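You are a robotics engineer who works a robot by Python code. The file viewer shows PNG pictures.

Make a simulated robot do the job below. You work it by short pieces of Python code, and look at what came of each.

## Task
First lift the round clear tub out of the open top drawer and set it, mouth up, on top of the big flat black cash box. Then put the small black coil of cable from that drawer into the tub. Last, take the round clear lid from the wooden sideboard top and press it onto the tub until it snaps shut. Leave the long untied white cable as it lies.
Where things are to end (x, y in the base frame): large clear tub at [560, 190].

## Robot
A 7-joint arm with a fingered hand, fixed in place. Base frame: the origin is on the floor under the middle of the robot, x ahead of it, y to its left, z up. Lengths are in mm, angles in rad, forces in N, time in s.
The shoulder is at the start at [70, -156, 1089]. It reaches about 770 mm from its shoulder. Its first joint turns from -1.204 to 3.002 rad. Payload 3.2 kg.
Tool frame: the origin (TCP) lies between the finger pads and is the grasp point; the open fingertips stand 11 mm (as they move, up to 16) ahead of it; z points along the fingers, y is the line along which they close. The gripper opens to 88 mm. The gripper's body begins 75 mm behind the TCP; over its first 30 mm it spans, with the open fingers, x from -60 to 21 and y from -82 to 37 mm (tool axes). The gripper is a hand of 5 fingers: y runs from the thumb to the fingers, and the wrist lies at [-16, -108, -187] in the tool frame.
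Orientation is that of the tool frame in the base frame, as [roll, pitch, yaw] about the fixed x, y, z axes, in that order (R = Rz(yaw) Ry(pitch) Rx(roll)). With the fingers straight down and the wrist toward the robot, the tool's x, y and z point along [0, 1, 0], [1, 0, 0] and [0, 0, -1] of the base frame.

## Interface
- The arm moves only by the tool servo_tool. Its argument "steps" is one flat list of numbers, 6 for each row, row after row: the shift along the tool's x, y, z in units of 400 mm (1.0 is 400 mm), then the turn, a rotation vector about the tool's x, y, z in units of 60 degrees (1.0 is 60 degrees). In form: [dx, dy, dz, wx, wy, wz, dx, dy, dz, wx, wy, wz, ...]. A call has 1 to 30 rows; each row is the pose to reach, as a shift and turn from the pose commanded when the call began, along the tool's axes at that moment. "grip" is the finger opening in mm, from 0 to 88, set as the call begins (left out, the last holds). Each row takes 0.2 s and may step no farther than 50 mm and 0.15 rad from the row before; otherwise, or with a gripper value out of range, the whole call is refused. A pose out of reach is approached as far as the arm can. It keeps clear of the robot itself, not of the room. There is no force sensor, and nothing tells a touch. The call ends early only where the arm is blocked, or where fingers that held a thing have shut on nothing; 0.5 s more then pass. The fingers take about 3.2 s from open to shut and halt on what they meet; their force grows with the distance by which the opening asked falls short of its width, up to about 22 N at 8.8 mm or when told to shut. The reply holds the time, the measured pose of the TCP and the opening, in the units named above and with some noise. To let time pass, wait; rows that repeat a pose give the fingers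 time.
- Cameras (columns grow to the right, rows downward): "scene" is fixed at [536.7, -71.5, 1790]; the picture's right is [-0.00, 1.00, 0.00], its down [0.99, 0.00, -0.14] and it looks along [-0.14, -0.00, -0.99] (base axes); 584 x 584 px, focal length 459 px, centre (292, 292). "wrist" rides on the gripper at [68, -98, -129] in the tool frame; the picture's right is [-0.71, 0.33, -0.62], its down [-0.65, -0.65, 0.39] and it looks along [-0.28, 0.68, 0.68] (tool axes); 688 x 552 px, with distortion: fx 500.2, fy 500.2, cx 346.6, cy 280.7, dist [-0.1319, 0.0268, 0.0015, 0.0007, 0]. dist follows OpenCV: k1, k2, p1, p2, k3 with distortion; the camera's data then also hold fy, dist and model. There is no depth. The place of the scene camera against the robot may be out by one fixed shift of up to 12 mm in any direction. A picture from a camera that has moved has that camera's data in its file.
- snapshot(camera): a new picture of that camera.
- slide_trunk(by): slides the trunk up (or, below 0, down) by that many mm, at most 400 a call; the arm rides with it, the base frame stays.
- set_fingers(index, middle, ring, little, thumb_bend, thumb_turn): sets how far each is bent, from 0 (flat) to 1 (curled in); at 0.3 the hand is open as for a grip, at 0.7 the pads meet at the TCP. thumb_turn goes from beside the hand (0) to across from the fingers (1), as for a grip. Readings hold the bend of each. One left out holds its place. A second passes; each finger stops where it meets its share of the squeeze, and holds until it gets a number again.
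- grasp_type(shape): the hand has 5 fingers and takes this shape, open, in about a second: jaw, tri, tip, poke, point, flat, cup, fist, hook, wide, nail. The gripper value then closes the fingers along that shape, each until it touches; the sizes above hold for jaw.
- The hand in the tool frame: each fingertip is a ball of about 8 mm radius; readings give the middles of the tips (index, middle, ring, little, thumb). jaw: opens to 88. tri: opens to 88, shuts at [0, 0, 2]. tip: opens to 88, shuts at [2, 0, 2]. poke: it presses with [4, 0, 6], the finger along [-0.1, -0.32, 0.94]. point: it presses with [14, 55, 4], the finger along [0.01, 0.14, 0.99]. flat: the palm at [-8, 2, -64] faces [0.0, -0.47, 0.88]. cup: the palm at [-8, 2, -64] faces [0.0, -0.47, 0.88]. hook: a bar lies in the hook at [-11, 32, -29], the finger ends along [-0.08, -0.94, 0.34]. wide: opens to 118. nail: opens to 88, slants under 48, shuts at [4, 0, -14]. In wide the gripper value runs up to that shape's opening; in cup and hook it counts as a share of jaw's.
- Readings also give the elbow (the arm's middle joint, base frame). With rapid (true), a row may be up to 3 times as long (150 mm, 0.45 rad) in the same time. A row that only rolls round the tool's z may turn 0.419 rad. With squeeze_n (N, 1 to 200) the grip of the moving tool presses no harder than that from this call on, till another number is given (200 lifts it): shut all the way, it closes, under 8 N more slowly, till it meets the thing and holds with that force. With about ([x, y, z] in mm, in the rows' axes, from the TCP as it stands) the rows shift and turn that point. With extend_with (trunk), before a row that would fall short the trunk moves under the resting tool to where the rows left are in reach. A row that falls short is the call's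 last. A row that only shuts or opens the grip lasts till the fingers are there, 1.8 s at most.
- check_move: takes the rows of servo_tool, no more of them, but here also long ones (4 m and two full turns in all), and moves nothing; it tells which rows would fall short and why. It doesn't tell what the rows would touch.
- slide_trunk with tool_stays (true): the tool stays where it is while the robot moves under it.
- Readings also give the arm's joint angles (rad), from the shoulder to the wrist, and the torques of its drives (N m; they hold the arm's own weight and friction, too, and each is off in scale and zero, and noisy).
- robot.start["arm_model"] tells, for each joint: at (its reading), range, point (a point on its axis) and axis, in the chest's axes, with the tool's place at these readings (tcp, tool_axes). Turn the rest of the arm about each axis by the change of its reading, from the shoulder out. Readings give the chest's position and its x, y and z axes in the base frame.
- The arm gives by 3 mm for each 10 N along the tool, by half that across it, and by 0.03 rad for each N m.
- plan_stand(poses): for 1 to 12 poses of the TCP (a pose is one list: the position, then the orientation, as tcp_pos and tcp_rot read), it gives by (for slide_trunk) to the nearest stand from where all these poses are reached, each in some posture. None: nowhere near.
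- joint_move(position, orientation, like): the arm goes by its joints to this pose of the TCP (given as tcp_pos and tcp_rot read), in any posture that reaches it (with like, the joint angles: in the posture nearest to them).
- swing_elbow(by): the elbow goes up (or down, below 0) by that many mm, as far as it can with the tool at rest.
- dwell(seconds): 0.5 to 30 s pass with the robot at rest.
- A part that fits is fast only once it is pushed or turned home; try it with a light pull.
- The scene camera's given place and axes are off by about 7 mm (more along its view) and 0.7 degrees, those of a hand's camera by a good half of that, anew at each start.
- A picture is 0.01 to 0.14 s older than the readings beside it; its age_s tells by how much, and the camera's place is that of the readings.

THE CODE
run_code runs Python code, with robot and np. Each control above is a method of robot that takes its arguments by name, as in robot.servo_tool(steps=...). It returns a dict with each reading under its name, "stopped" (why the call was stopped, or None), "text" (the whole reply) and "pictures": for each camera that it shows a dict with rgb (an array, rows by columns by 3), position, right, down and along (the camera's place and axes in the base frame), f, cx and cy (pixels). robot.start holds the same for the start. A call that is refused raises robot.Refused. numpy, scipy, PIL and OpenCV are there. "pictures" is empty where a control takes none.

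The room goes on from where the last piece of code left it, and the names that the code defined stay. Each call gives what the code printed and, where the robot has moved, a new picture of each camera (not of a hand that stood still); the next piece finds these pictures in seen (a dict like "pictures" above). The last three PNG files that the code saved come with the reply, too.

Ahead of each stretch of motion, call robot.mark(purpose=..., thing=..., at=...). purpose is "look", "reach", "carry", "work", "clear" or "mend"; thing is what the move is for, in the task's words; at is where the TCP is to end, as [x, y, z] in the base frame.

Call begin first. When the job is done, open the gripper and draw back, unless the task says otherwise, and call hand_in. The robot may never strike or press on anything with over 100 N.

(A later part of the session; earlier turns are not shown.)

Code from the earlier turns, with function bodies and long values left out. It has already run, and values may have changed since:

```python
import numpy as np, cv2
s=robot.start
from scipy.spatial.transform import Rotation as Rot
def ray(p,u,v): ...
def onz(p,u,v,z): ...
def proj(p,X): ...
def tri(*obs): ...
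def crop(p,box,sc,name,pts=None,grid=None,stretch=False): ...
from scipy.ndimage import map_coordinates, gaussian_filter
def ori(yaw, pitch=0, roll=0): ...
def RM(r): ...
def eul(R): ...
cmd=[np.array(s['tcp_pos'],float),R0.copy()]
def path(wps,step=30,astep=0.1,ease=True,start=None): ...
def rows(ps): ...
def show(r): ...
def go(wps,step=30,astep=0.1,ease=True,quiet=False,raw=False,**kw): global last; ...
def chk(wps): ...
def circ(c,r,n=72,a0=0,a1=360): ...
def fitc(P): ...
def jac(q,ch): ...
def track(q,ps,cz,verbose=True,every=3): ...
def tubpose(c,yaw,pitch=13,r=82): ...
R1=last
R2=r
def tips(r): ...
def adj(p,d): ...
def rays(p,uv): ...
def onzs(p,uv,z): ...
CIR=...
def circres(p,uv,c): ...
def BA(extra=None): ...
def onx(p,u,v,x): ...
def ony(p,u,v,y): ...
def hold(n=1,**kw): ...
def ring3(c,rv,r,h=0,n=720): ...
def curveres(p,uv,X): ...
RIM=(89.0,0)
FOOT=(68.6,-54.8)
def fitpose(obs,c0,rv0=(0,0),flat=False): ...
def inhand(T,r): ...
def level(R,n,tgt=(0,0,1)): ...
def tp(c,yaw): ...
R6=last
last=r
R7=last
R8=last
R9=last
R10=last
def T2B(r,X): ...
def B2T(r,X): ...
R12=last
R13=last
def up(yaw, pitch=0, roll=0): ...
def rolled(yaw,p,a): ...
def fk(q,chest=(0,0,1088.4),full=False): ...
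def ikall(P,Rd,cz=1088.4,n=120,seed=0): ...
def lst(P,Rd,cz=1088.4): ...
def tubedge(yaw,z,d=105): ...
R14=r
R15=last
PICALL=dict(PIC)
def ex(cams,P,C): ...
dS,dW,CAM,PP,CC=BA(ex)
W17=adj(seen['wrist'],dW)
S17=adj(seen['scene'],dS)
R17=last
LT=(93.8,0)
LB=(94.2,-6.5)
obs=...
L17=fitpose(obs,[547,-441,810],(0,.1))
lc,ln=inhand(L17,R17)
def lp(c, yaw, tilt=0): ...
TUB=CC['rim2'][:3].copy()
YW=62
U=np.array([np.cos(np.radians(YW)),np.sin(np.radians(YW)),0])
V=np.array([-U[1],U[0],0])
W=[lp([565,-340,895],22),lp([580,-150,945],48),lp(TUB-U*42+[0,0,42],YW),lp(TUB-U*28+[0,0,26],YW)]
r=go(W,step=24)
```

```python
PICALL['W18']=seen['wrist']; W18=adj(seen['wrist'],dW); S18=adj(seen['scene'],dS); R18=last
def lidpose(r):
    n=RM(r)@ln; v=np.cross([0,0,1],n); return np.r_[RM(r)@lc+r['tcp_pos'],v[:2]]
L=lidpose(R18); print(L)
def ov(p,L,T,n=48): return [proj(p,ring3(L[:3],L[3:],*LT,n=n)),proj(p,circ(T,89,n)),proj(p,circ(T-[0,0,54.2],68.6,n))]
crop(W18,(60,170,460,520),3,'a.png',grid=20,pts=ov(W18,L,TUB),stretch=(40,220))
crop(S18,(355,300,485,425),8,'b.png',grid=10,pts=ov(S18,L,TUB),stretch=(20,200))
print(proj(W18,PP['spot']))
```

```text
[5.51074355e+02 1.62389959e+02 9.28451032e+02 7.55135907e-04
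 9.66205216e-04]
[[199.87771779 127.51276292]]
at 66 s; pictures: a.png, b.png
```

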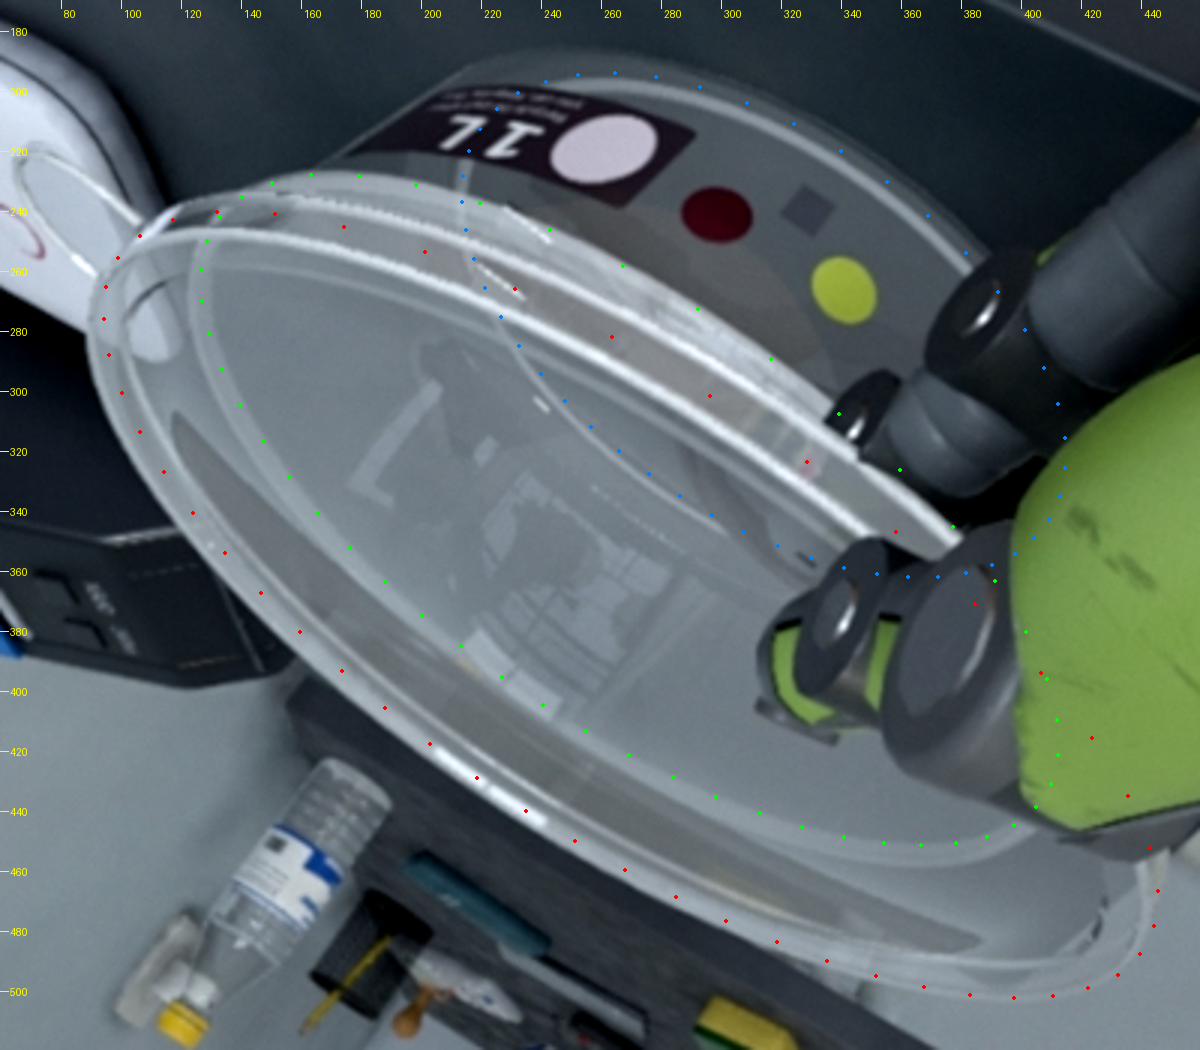

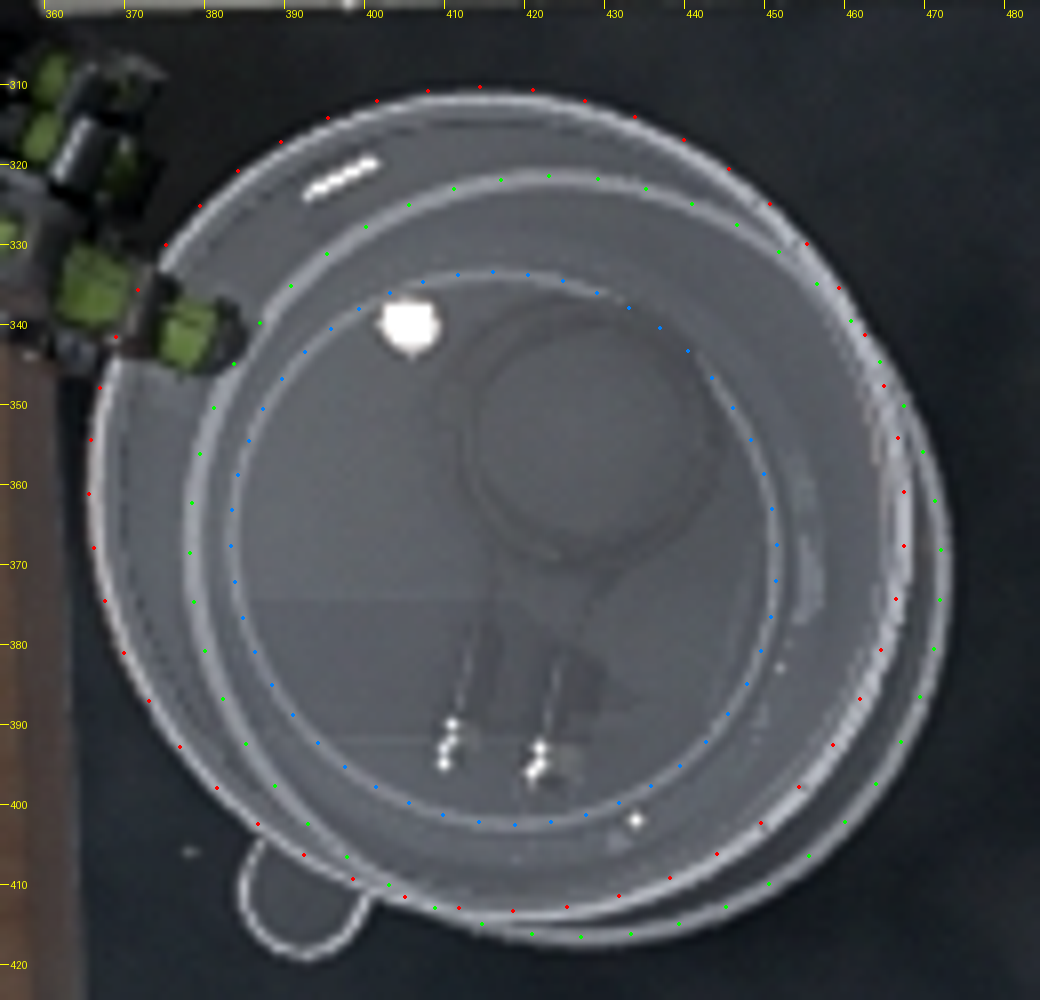

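```python
def camM(p): return np.array([p['right'],p['down'],p['along']]).T
rel=[(RM(r).T@(np.array(PICALL[k]['position'])-r['tcp_pos']),RM(r).T@camM(PICALL[k])) for k,r in dict(W0=s,W1=R1,W2=R2,W6=R6,W7=R7,W8=R8,W9=R9,W10=R10,W12=R12,W13=R13,W14=R14,W15=R15,W18=R18).items()]
print(np.array([a for a,b in rel]).round(1))
obs=[(W18,LT,[(130,247),(180,254),(230,273.5),(290,307.5),(345,345.5),(88.7,280),(100,320),(137,370),(200,420.5),(270,466),(340,495),(400,505),(430,496),(441,472),(98,257)]),
(W18,LB,[(155,234.5),(200,244),(250,265),(300,292),(375,347)]),
(S18,LT,[(414,310.7),(440,316.6),(455,329.5),(468.4,365),(461,390),(445,406.7),(420,414.5)]),(S18,LB,[(365.5,360),(370,381),(385,401.5),(380,324.5),(395,314)])]
L18=fitpose(obs,L[:3],(0,0))
obs=[(W18,RIM,[(168,229),(200,233.5),(240,247),(290,274),(126,270),(140,308),(176,354),(226,397),(285,430),(340,451),(370,454),(398,448)]),
(W18,FOOT,[(262,197.5),(300,203),(340,223),(378,254),(213.5,235),(226,276),(260,315),(296,343)]),(S18,RIM,CIR['rim2'][0][1]),(S18,FOOT,CIR['foot2'][0][1])]
T18=fitpose(obs,TUB,(0,0),flat=True)
d=L18[:3]-T18[:3]; print('along',d@U,'side',d@V,'up',d[2])
print([ (np.linalg.norm(t[:2]-T18[:2]).round(1),t[2].round(1)) for t in tips(R18)])
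```

```text
[[  69.2  -97.8 -131.2]
 [  68.   -97.7 -128.8]
 [  68.7  -96.7 -130.3]
 [  67.9  -96.3 -130.4]
 [  69.1  -97.6 -128. ]
 [  68.5  -97.5 -128.8]
 [  67.4  -96.9 -130.4]
 [  68.1  -97.  -128.3]
 [  68.4  -97.4 -128.9]
 [  67.8  -97.1 -128.9]
 [  68.8  -97.8 -128.2]
 [  67.7  -98.  -129.6]
 [  67.6  -99.4 -127.1]]
fit [551.6 163.2 931.2] tilt deg [ 0.1 -0.7] rms 0.79
fit [564.8 185.3 902.6] tilt deg [0. 0.] rms 0.85
along -25.772274433948102 side 1.2895899565851423 up 28.62929132815202
[(np.float64(105.3), np.float64(920.0)), (np.float64(102.5), np.float64(920.9)), (np.float64(164.5), np.float64(918.3)), (np.float64(170.8), np.float64(919.2)), (np.float64(106.2), np.float64(934.2))]
at 66 s; pictures: none, as the robot has not moved
```

```python
Rr=Rot.from_rotvec(-V*np.radians(2.8)).as_matrix()
c=cmd[0]+cmd[1]@lc+np.array([0,0,-20.8])-1.2*U-1.2*V
Rn=Rr@cmd[1]; pn=c-Rn@lc; print(pn)
robot.mark(purpose="carry",thing="round clear lid",at=[float(x) for x in pn.round()])
r=go([(pn,Rn)],step=7); print(r['fingertips']); R19=r
```

```text
[516.85129437  88.54532025 898.71428359]
{'stopped': None, 'clock': 67.8, 'tcp_pos': [515.9, 88.9, 900.3], 'tcp_rot': [-1.371, -0.032, -0.492], 'opening': 0.6, 'bend': [0.71, 0.71, 1.0, 1.0, 0.68, 1.0], 'joint angles': [2.314, -0.028, 0.22, 1.937, -1.098, 0.792, -2.876], 'joint torques': [10.92, -0.37, 0.92, -1.77, 0.1, 0.42, 0.02], 'elbow': [268.3, -141.3, 1236.8], 'chest position': [1.3, -0.6, 1087.9]}
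err [-1.   0.4  1.6] [ 0.004 -0.001  0.001]
[[7.6, 5.0, 0.3], [-10.0, 4.3, 2.2], [-28.6, -2.8, -56.3], [-42.0, -4.6, -59.7], [-1.0, -9.8, 1.3]]
at 68 s; pictures: scene, wrist
```

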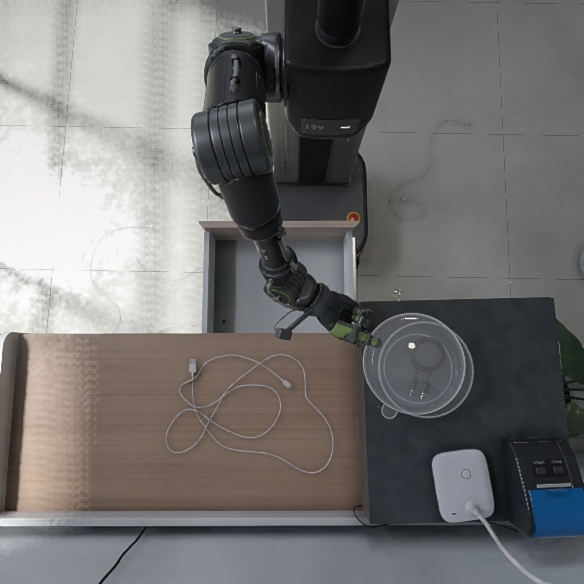

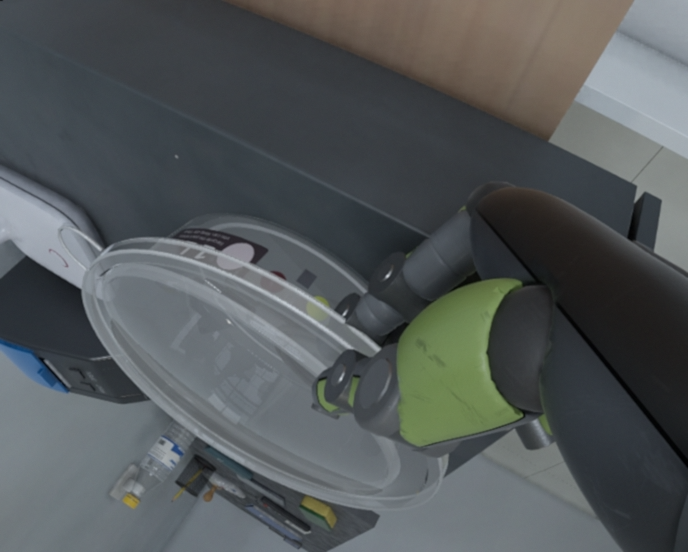

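```python
W19=adj(seen['wrist'],dW); S19=adj(seen['scene'],dS)
robot.mark(purpose="clear",thing="round clear lid",at=[float(x) for x in (cmd[0]-36*U).round()])
r=hold(1,grip=34); print(r['fingertips']); R20=r
```

```text
{'stopped': None, 'clock': 69.5, 'tcp_pos': [515.7, 89.1, 900.3], 'tcp_rot': [-1.375, -0.032, -0.494], 'opening': 30.3, 'bend': [0.57, 0.56, 0.96, 0.97, 0.55, 1.0], 'joint angles': [2.318, -0.028, 0.222, 1.939, -1.098, 0.787, -2.875], 'joint torques': [10.91, 0.37, 0.85, -2.24, 0.05, 0.24, 0.06], 'elbow': [273.9, -145.7, 1238.2], 'chest position': [1.2, -0.7, 1087.9]}
err [-1.2  0.6  1.6] [ 0.001  0.001 -0.001]
[[9.1, 21.1, 2.9], [-10.2, 24.6, 2.6], [-27.6, -4.4, -47.8], [-41.9, -7.0, -53.1], [-0.6, -26.0, 2.3]]
at 70 s; pictures: scene, wrist
```

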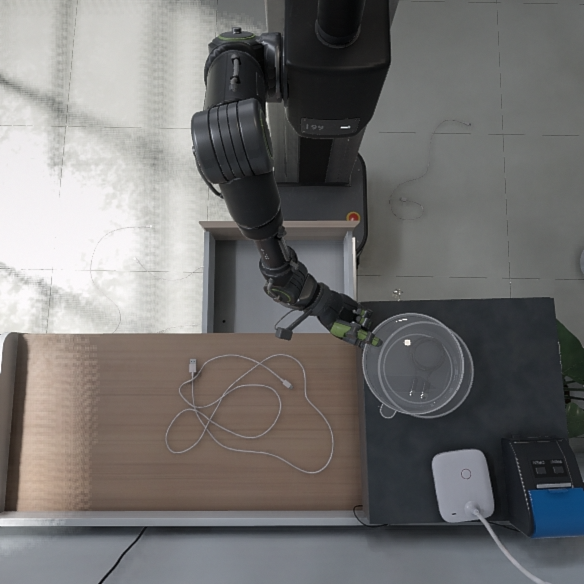

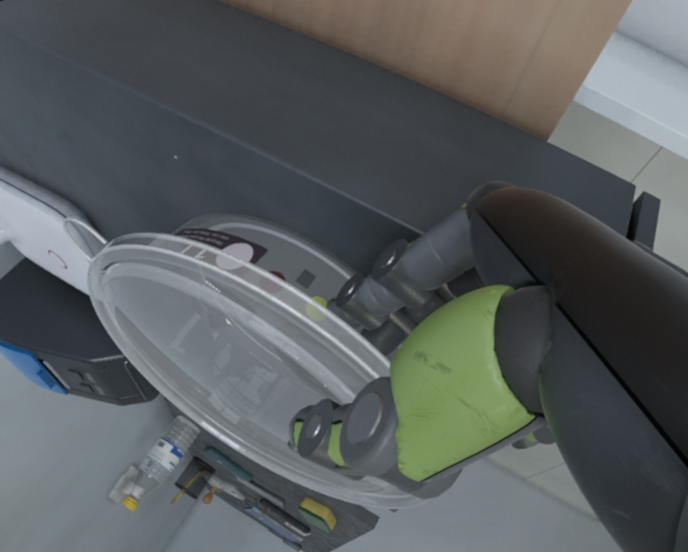

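```python
W20=adj(seen['wrist'],dW); S20=adj(seen['scene'],dS)
L=lidpose(R20); print(L)
crop(W20,(60,190,460,530),3,'a.png',grid=20,stretch=(40,220))
crop(S20,(355,300,485,425),8,'b.png',grid=10,pts=ov(S20,L,TUB)[1:],stretch=(20,200))
```

```text
[ 5.51469009e+02  1.59579610e+02  9.07928371e+02  4.38826156e-02
 -2.22177348e-02]
at 70 s; pictures: a.png, b.png
```

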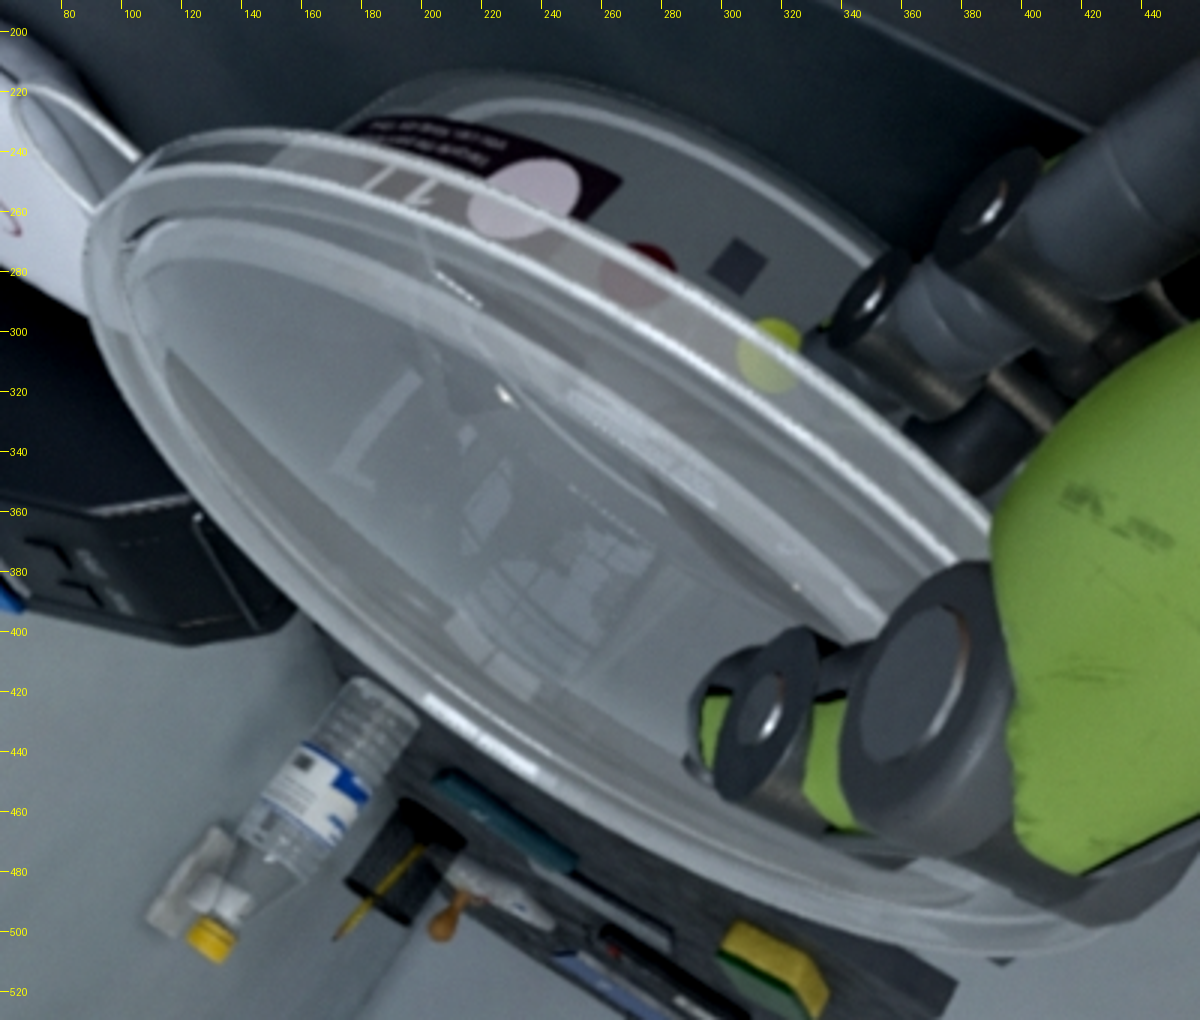

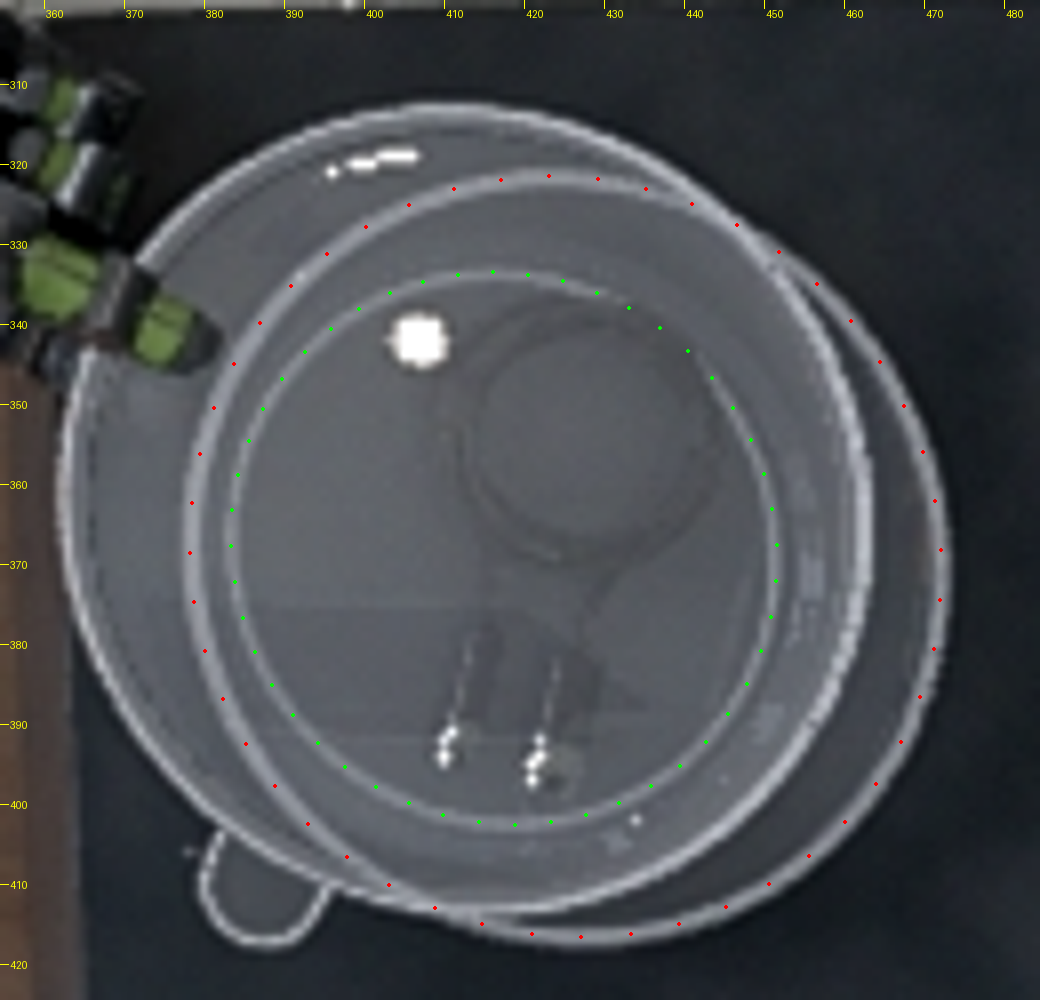

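```python
obs=[(W20,LT,[(130,245.5),(180,253.5),(230,272.5),(290,307),(345,349),(375,374.5),(86.7,280),(99,322),(135,372),(200,425),(270,470),(340,499),(390,508.5),(96,256)]),
(W20,LB,[(150,232),(200,241.5),(250,262),(300,290),(385,358)]),
(S20,LT,[(410,312.2),(435,318.5),(450,331),(463.4,365),(457,388),(440,405.7),(425,412.4)]),(S20,LB,[(361.4,360),(366,381),(380,401),(377,325),(392,315.2)])]
L20=fitpose(obs,L[:3],(0,0))
obs=[(W20,RIM,[(135,267),(180,278),(230,305),(290,347),(345,394),(106,280)]),
(W20,FOOT,[(237,224),(270,229),(310,247),(348,273),(203,270),(228,322),(262,353)]),(S20,RIM,CIR['rim2'][0][1]),(S20,FOOT,CIR['foot2'][0][1])]
T20=fitpose(obs,TUB,(0,0),flat=True)
d=L20[:3]-T20[:3]; print('along',d@U,'side',d@V,'up',d[2])
for g in (LT,LB):
    X=ring3(L20[:3],L20[3:],*g); i=(X@U).argmin(); j=(X@U).argmax(); print(X[i].round(1),X[j].round(1))
print([ (((t-T20[:3])@U).round(1),((t-T20[:3])@V).round(1),t[2].round(1)) for t in tips(R20)])
print(RM(R20).T@(np.array(seen['wrist']['position'])-R20['tcp_pos']))
```

```text
fit [551.7 159.  912.3] tilt deg [ 3.2 -1.5] rms 1.1
fit [564.6 185.2 903.4] tilt deg [0. 0.] rms 1.8
along -29.196535187717412 side -0.9828292709296111 up 8.817968258097267
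[507.8  76.3 906.5] [595.7 241.6 918. ]
[507.8  76.3 900. ] [596.1 242.3 911.5]
[(np.float64(-100.9), np.float64(-11.7), np.float64(880.5)), (np.float64(-100.4), np.float64(7.5), np.float64(876.4)), (np.float64(-155.4), np.float64(25.7), np.float64(894.4)), (np.float64(-161.0), np.float64(40.1), np.float64(895.5)), (np.float64(-110.6), np.float64(-0.5), np.float64(926.2))]
[  67.37347404  -99.72153472 -127.13760462]
at 70 s; pictures: none, as the robot has not moved
```

```python
p=cmd[0].copy(); Rpush=up(YW,6)
W=[(p-30*U+[0,0,2],up(YW,9,-1),14),(p-37*U+[0,0,12],up(YW,7),14),(p-36*U+1.0*V+[0,0,28],Rpush,14)]
print(robot.check_move(steps=rows(path(W+[(p+[0,0,28],Rpush,14)])))['text'])
robot.mark(purpose="reach",thing="round clear lid",at=[float(x) for x in W[-1][0].round()])
r=go(W,grip=42); R21=r; print(r['fingertips'])
print([ (((t-TUB)@U).round(1),((t-TUB)@V).round(1),t[2].round(1)) for t in tips(r)])
```

```text
every row is in reach
fingertips at the last pose, as now bent (base frame): [[526.0, 90.0, 907.0], [510.0, 100.0, 904.0], [469.0, 61.0, 928.0], [454.0, 63.0, 929.0], [516.0, 90.0, 954.0]]
{'stopped': None, 'clock': 71.2, 'tcp_pos': [498.3, 57.9, 927.4], 'tcp_rot': [-1.469, 0.0, -0.487], 'opening': 40.5, 'bend': [0.52, 0.51, 0.96, 0.97, 0.51, 1.0], 'joint angles': [2.524, 0.0, 0.161, 2.072, -1.288, 0.738, -2.658], 'joint torques': [11.34, 0.32, 1.3, -3.16, 0.22, 0.83, 0.07], 'elbow': [236.0, -148.8, 1277.6], 'chest position': [1.5, -0.8, 1087.9]}
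err [-0.8  0.7  0.7] [-0.003  0.001  0.002]
[[9.3, 27.5, 2.7], [-8.7, 29.3, 2.4], [-27.6, -4.4, -47.8], [-41.9, -7.0, -53.1], [0.7, -29.7, 2.4]]
[(np.float64(-138.5), np.float64(-10.1), np.float64(900.3)), (np.float64(-138.6), np.float64(7.9), np.float64(898.5)), (np.float64(-192.0), np.float64(26.7), np.float64(926.9)), (np.float64(-197.6), np.float64(41.0), np.float64(929.0)), (np.float64(-144.6), np.float64(-1.5), np.float64(957.2))]
at 71 s; pictures: scene, wrist
```

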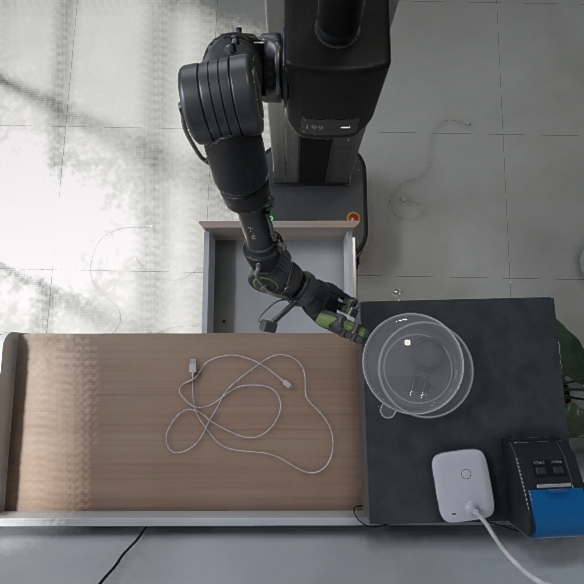

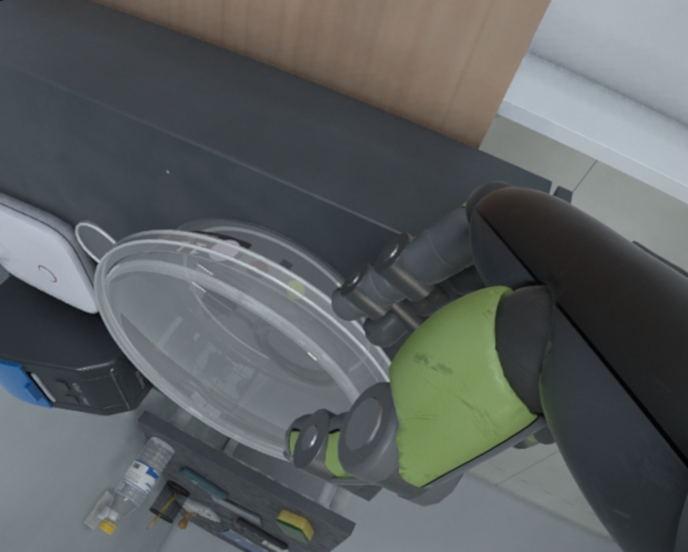

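```python
p=cmd[0].copy()
robot.mark(purpose="work",thing="round clear lid",at=[float(x) for x in (p+36*U+[0,0,2.5]).round()])
r=go([(p+5*U+[0,0,2.5],Rpush),(p+27*U+0.5*V+[0,0,2.5],Rpush)],step=4.5); R22=r
def tl(r,T=None): 
    T=TUB if T is None else T[:3]
    print([ (float(((t-T)@U).round(1)),float(((t-T)@V).round(1)),float(t[2].round(1))) for t in tips(r)])
tl(r)
```

```text
{'stopped': None, 'clock': 73.3, 'tcp_pos': [510.1, 82.7, 929.6], 'tcp_rot': [-1.469, -0.001, -0.486], 'opening': 40.5, 'bend': [0.52, 0.51, 0.96, 0.97, 0.51, 1.0], 'joint angles': [2.496, -0.044, 0.213, 2.0, -1.257, 0.7, -2.625], 'joint torques': [10.92, 0.65, 1.25, -3.56, 0.25, 0.84, 0.06], 'elbow': [241.2, -139.1, 1270.1], 'chest position': [1.6, -0.7, 1087.9]}
err [-1.2  1.4  0.4] [-0.003  0.     0.003]
[(-111.0, -8.9, 902.5), (-110.4, 9.0, 902.1), (-164.6, 27.9, 929.1), (-170.2, 42.2, 931.1), (-117.2, -0.3, 959.4)]
at 73 s; pictures: scene, wrist
```

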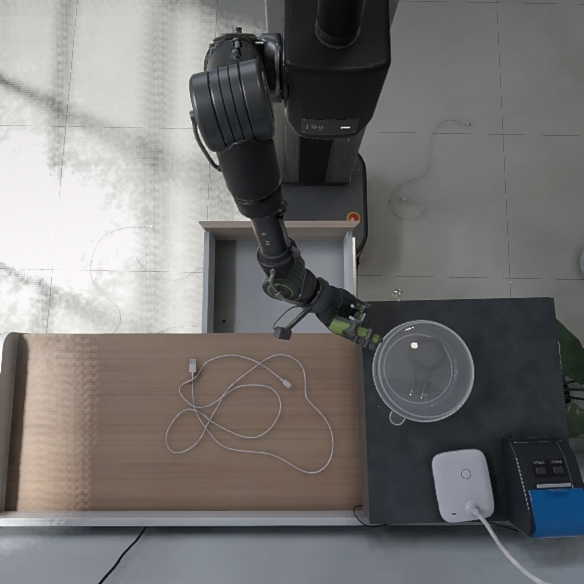

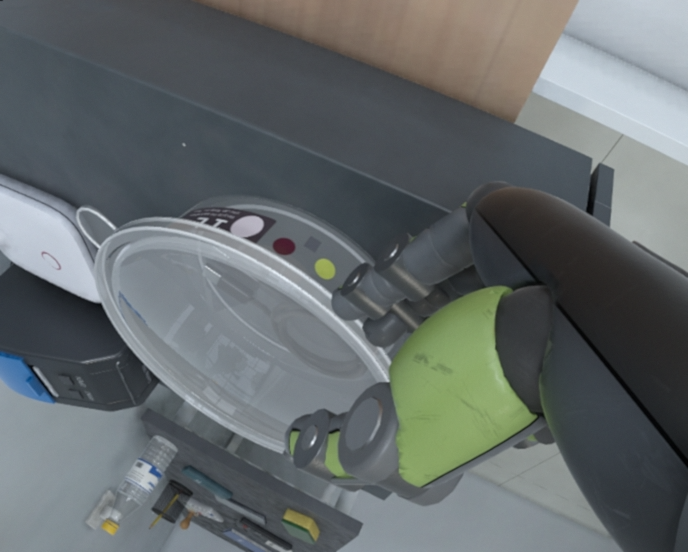

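```python
W22=adj(seen['wrist'],dW); S22=adj(seen['scene'],dS)
crop(W22,(60,170,460,510),3,'a.png',grid=20,stretch=(40,220))
crop(S22,(355,300,485,425),8,'b.png',grid=10,pts=ov(S22,L,TUB)[1:],stretch=(20,200))
```

```text
at 73 s; pictures: a.png, b.png
```

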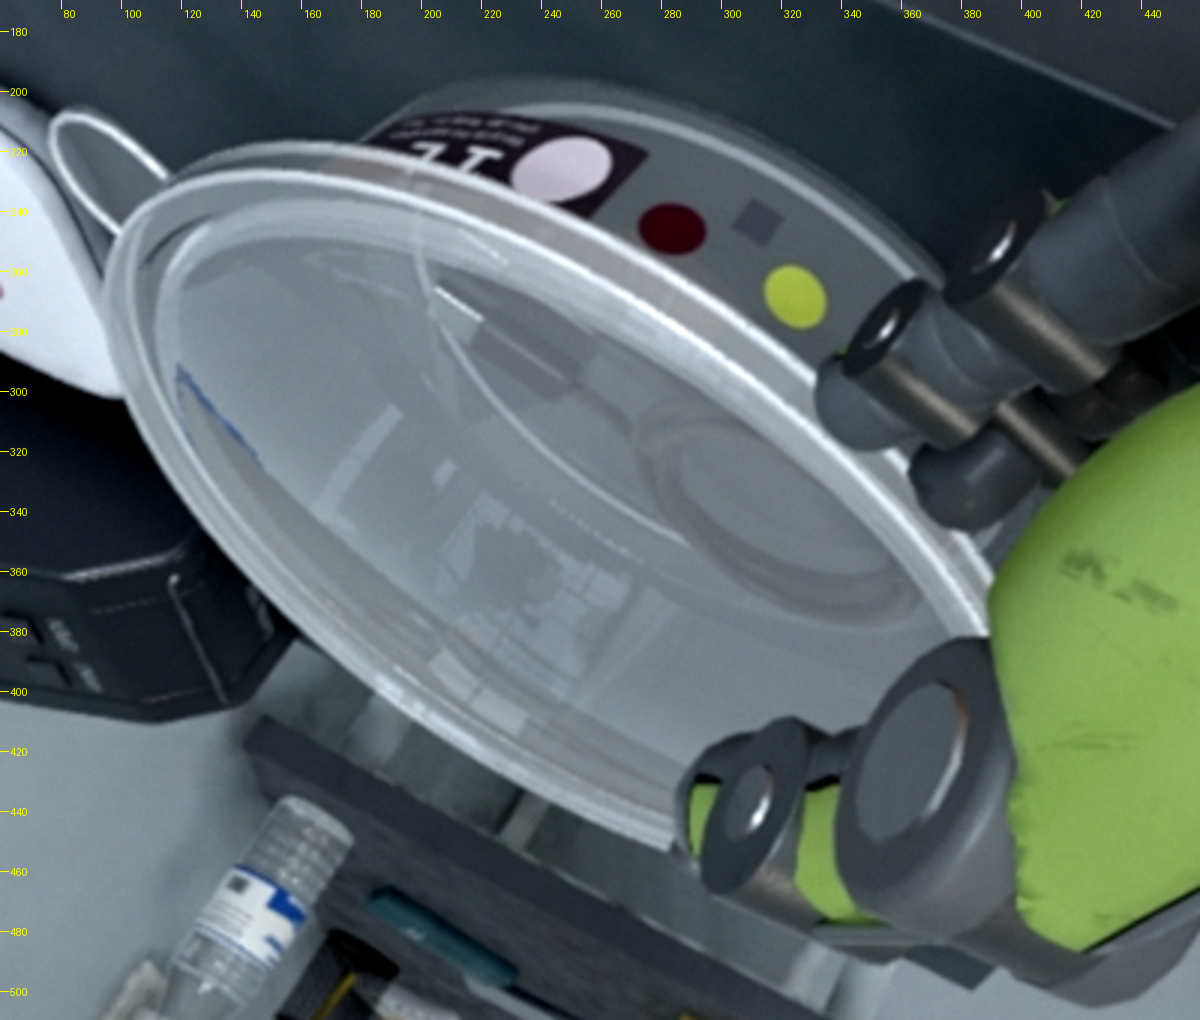

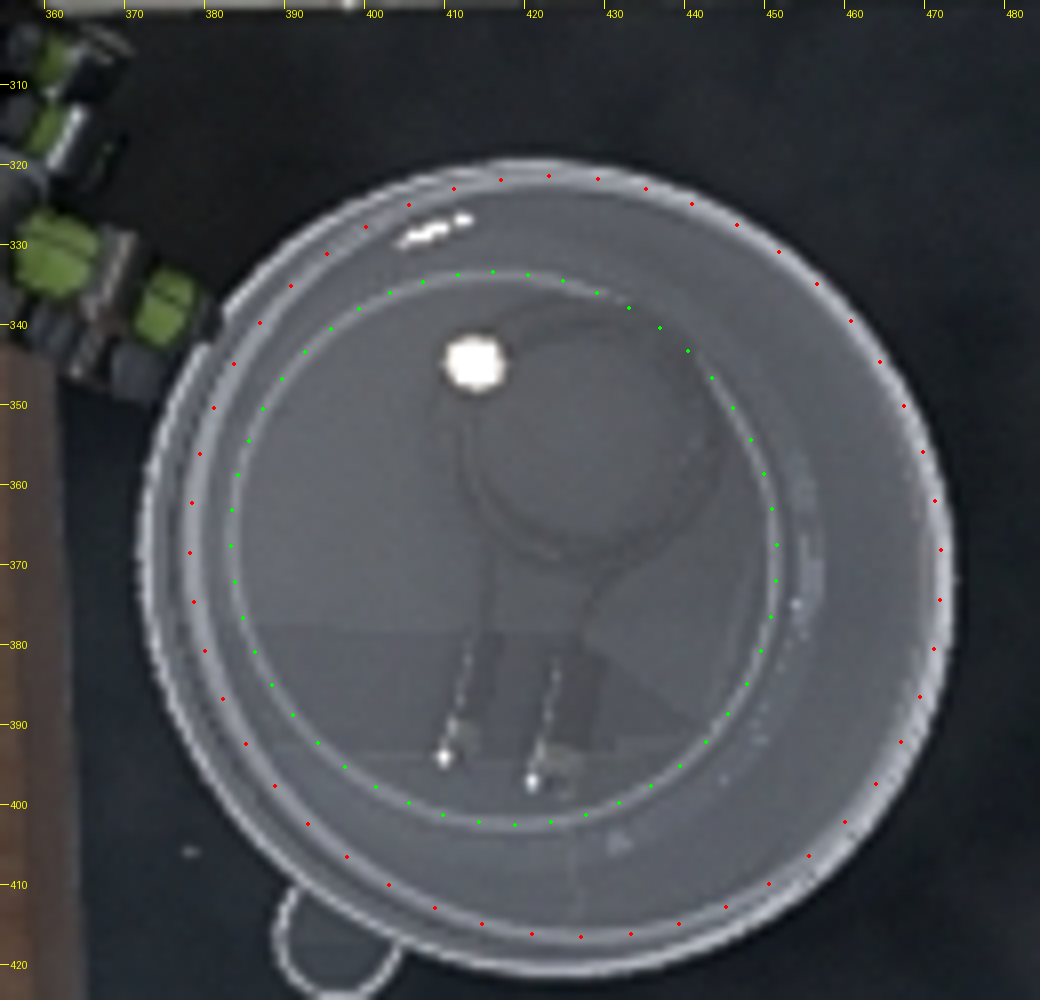

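```python
obs=[(W22,LT,[(150,228),(200,235),(250,257.5),(300,290),(345,330),(385,376),(94,275),(104,311),(140,364),(200,414),(270,450),(105,242)]),
(W22,LB,[(162,216.5),(200,221.5),(250,241),(300,272)]),
(S22,LT,[(421,319.2),(445,325),(473.6,372),(467,396),(450,414.5),(425,421.6)]),(S22,LB,[(371.5,368),(376,390),(390,409.5),(386,333),(402,322.3)])]
L22=fitpose(obs,TUB+[0,-8,8],(0,0))
obs=[(W22,RIM,[(160,241.5),(200,249),(250,270),(300,304),(115,272),(125,250)]),
(W22,FOOT,[(250,205.5),(280,210),(320,228),(355,256),(199.5,250),(215,294),(250,330),(284,350)]),(S22,RIM,CIR['rim2'][0][1]),(S22,FOOT,CIR['foot2'][0][1])]
T22=fitpose(obs,TUB,(0,0),flat=True)
d=L22[:3]-T22[:3]; print('along',d@U,'side',d@V,'up',d[2])
print(RM(R22).T@(np.array(seen['wrist']['position'])-R22['tcp_pos']))
```

```text
fit [565.8 178.2 911.1] tilt deg [2.6 0.8] rms 1.38
fit [564.4 185.1 904. ] tilt deg [-0.  0.] rms 1.59
along -5.478996234698009 side -4.5237508679582685 up 7.111146466208083
[  66.60889429  -98.85107434 -128.96902847]
at 73 s; pictures: none, as the robot has not moved
```

```python
p=cmd[0].copy()
robot.mark(purpose="work",thing="round clear lid",at=[float(x) for x in (p+6.5*U+6.5*V).round()])
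r=go([(p+6.5*U+6.5*V,Rpush)],step=3); R23=r; tl(r)
```

```text
{'stopped': None, 'clock': 74.9, 'tcp_pos': [506.8, 91.5, 929.9], 'tcp_rot': [-1.47, -0.001, -0.487], 'opening': 40.5, 'bend': [0.52, 0.51, 0.96, 0.97, 0.51, 1.0], 'joint angles': [2.496, -0.059, 0.234, 2.0, -1.227, 0.688, -2.635], 'joint torques': [11.19, 0.92, 1.22, -3.74, 0.37, 0.97, 0.02], 'elbow': [241.0, -135.0, 1270.9], 'chest position': [1.6, -0.7, 1087.9]}
err [-1.8  1.4  0.7] [-0.004  0.001  0.002]
[(-104.9, -1.9, 902.8), (-104.2, 16.0, 902.4), (-158.4, 35.0, 929.4), (-163.9, 49.3, 931.5), (-110.9, 6.8, 959.7)]
at 75 s; pictures: scene, wrist
```

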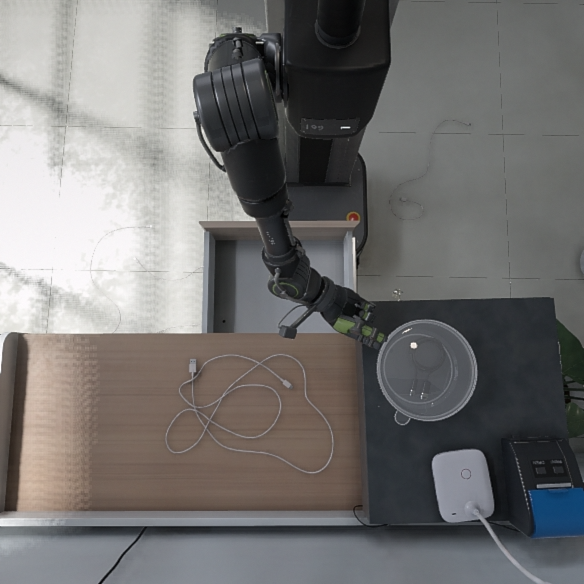

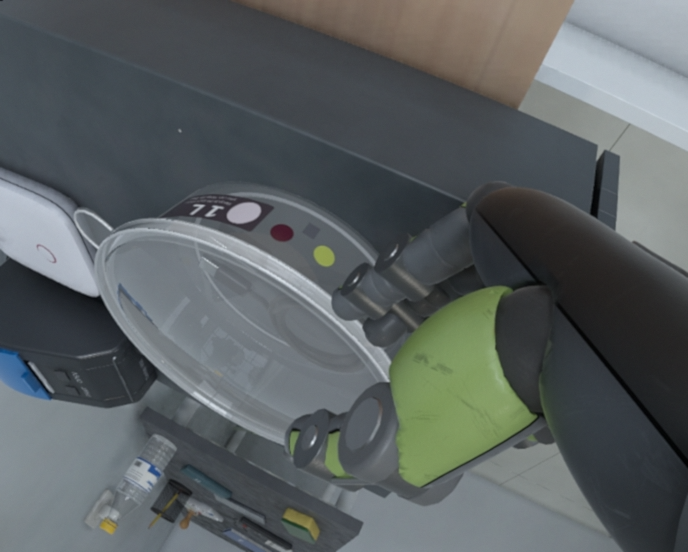

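```python
W23=adj(seen['wrist'],dW); S23=adj(seen['scene'],dS)
crop(W23,(60,170,460,510),3,'a.png',grid=20,stretch=(40,220))
crop(S23,(360,305,490,435),8,'b.png',grid=10,pts=ov(S23,L,TUB)[1:],stretch=(20,200))
```

```text
at 75 s; pictures: a.png, b.png
```

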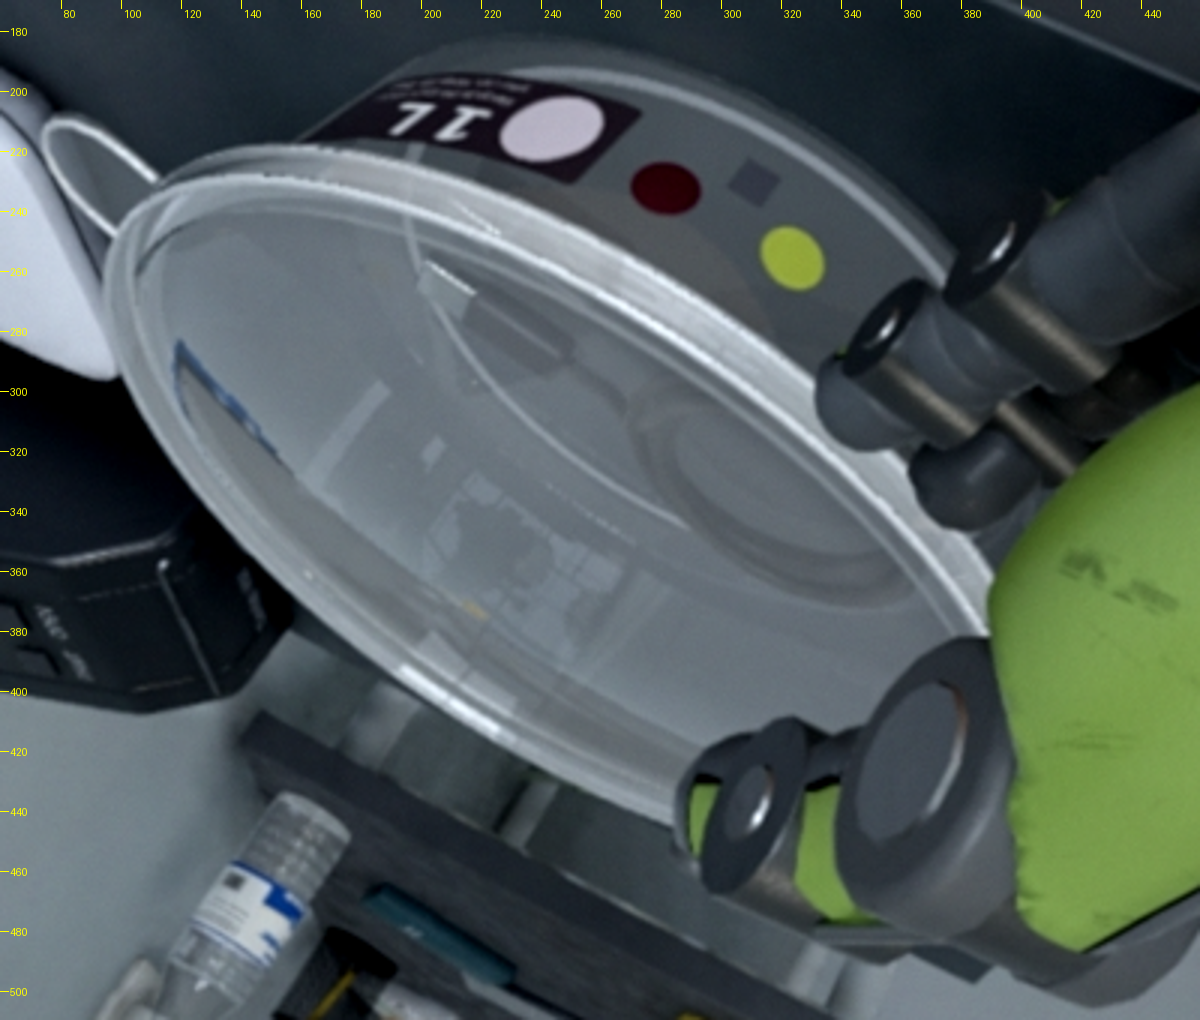

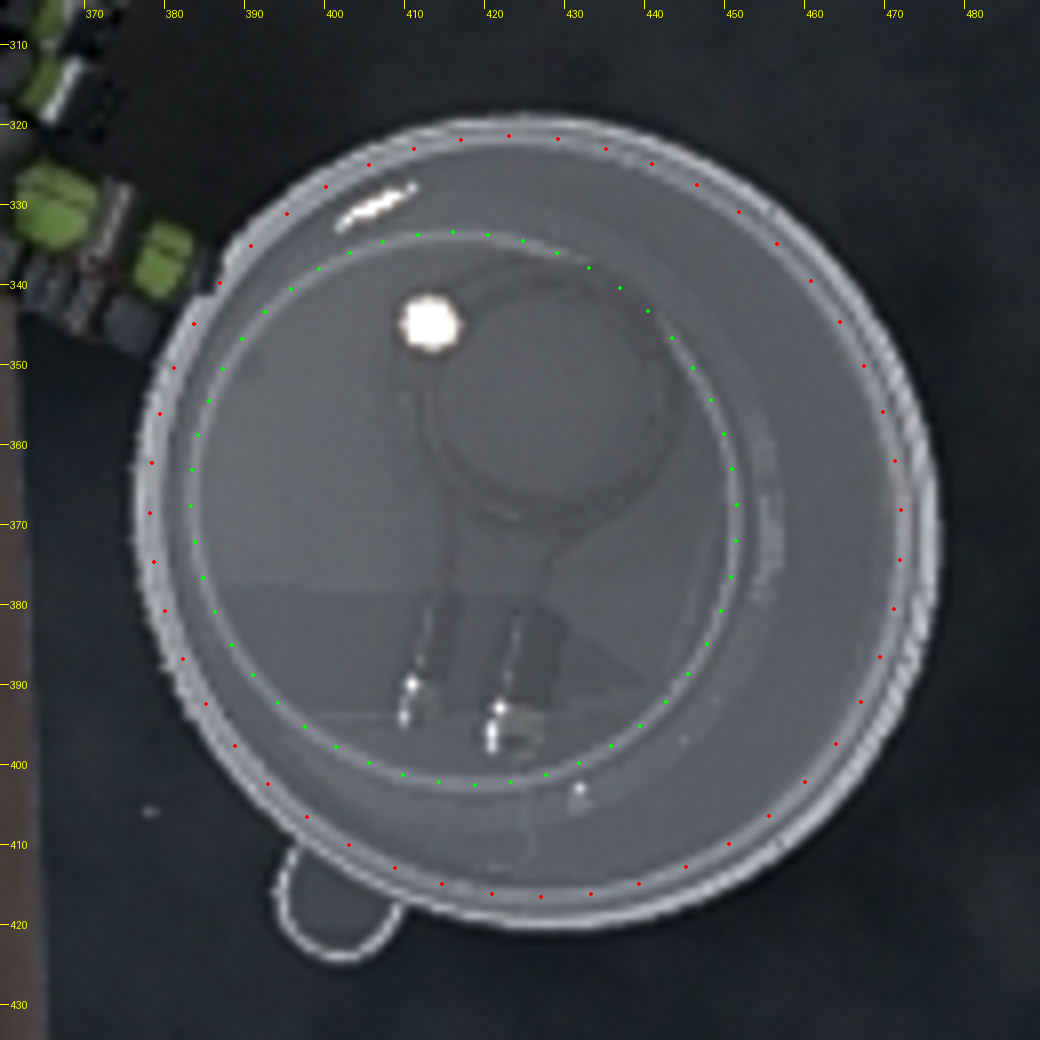

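```python
def outer_edge(p,c=(426.5,369.7),r0=46,r1=56,angs=range(0,360,10)):
    g=p['rgb'].astype(float).mean(2); out={}
    for a in angs:
        rr=np.arange(r0,r1,.1); u=c[0]+rr*np.cos(np.radians(a)); v=c[1]+rr*np.sin(np.radians(a))
        x=map_coordinates(g,[v,u],order=3); bg=x[-10:].mean(); th=bg+0.45*(x.max()-bg); i=np.where(x>th)[0].max(); out[a]=(u[i],v[i])
    return out
E=outer_edge(S23)
top=[E[a] for a in E if a<=90 or a>=290]; bot=[E[a] for a in E if 135<a<200 or 230<a<280]
obs=[(W23,LT,[(148,229),(200,237),(250,259),(300,291),(345,330),(385,376),(94,272),(104,307),(140,357),(200,406),(270,442),(104,243)]),
(W23,LB,[(162,217.8),(200,223),(250,242),(300,273)]),(S23,LT,top),(S23,LB,bot)]
L23=fitpose(obs,TUB+[0,0,8],(0,0))
obs=[(W23,FOOT,[(248,193.5),(280,199),(320,218),(355,246),(372,265),(196.5,240),(212,284),(250,323),(284,343)]),(S23,RIM,CIR['rim2'][0][1]),(S23,FOOT,CIR['foot2'][0][1])]
T23=fitpose(obs,TUB,(0,0),flat=True)
d=L23[:3]-T23[:3]; print('along',d@U,'side',d@V,'up',d[2])
print(RM(R23).T@(np.array(seen['wrist']['position'])-R23['tcp_pos']))
crop(W23,(80,190,300,450),4.5,'a.png',grid=20,pts=[proj(W23,ring3(L23[:3],L23[3:],*LT,n=48)),proj(W23,ring3(L23[:3],L23[3:],*LB,n=48)),proj(W23,circ(T23[:3],89,48))],stretch=(60,220))
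```

```text
fit [565.9 186.7 908.3] tilt deg [ 0.8 -0. ] rms 0.79
fit [565.1 185.1 903.2] tilt deg [-0.  0.] rms 0.88
along 1.802169334872703 side 0.1112001220328563 up 5.0624115637051545
[  69.60630431  -98.49766495 -128.8665294 ]
at 75 s; pictures: a.png
```

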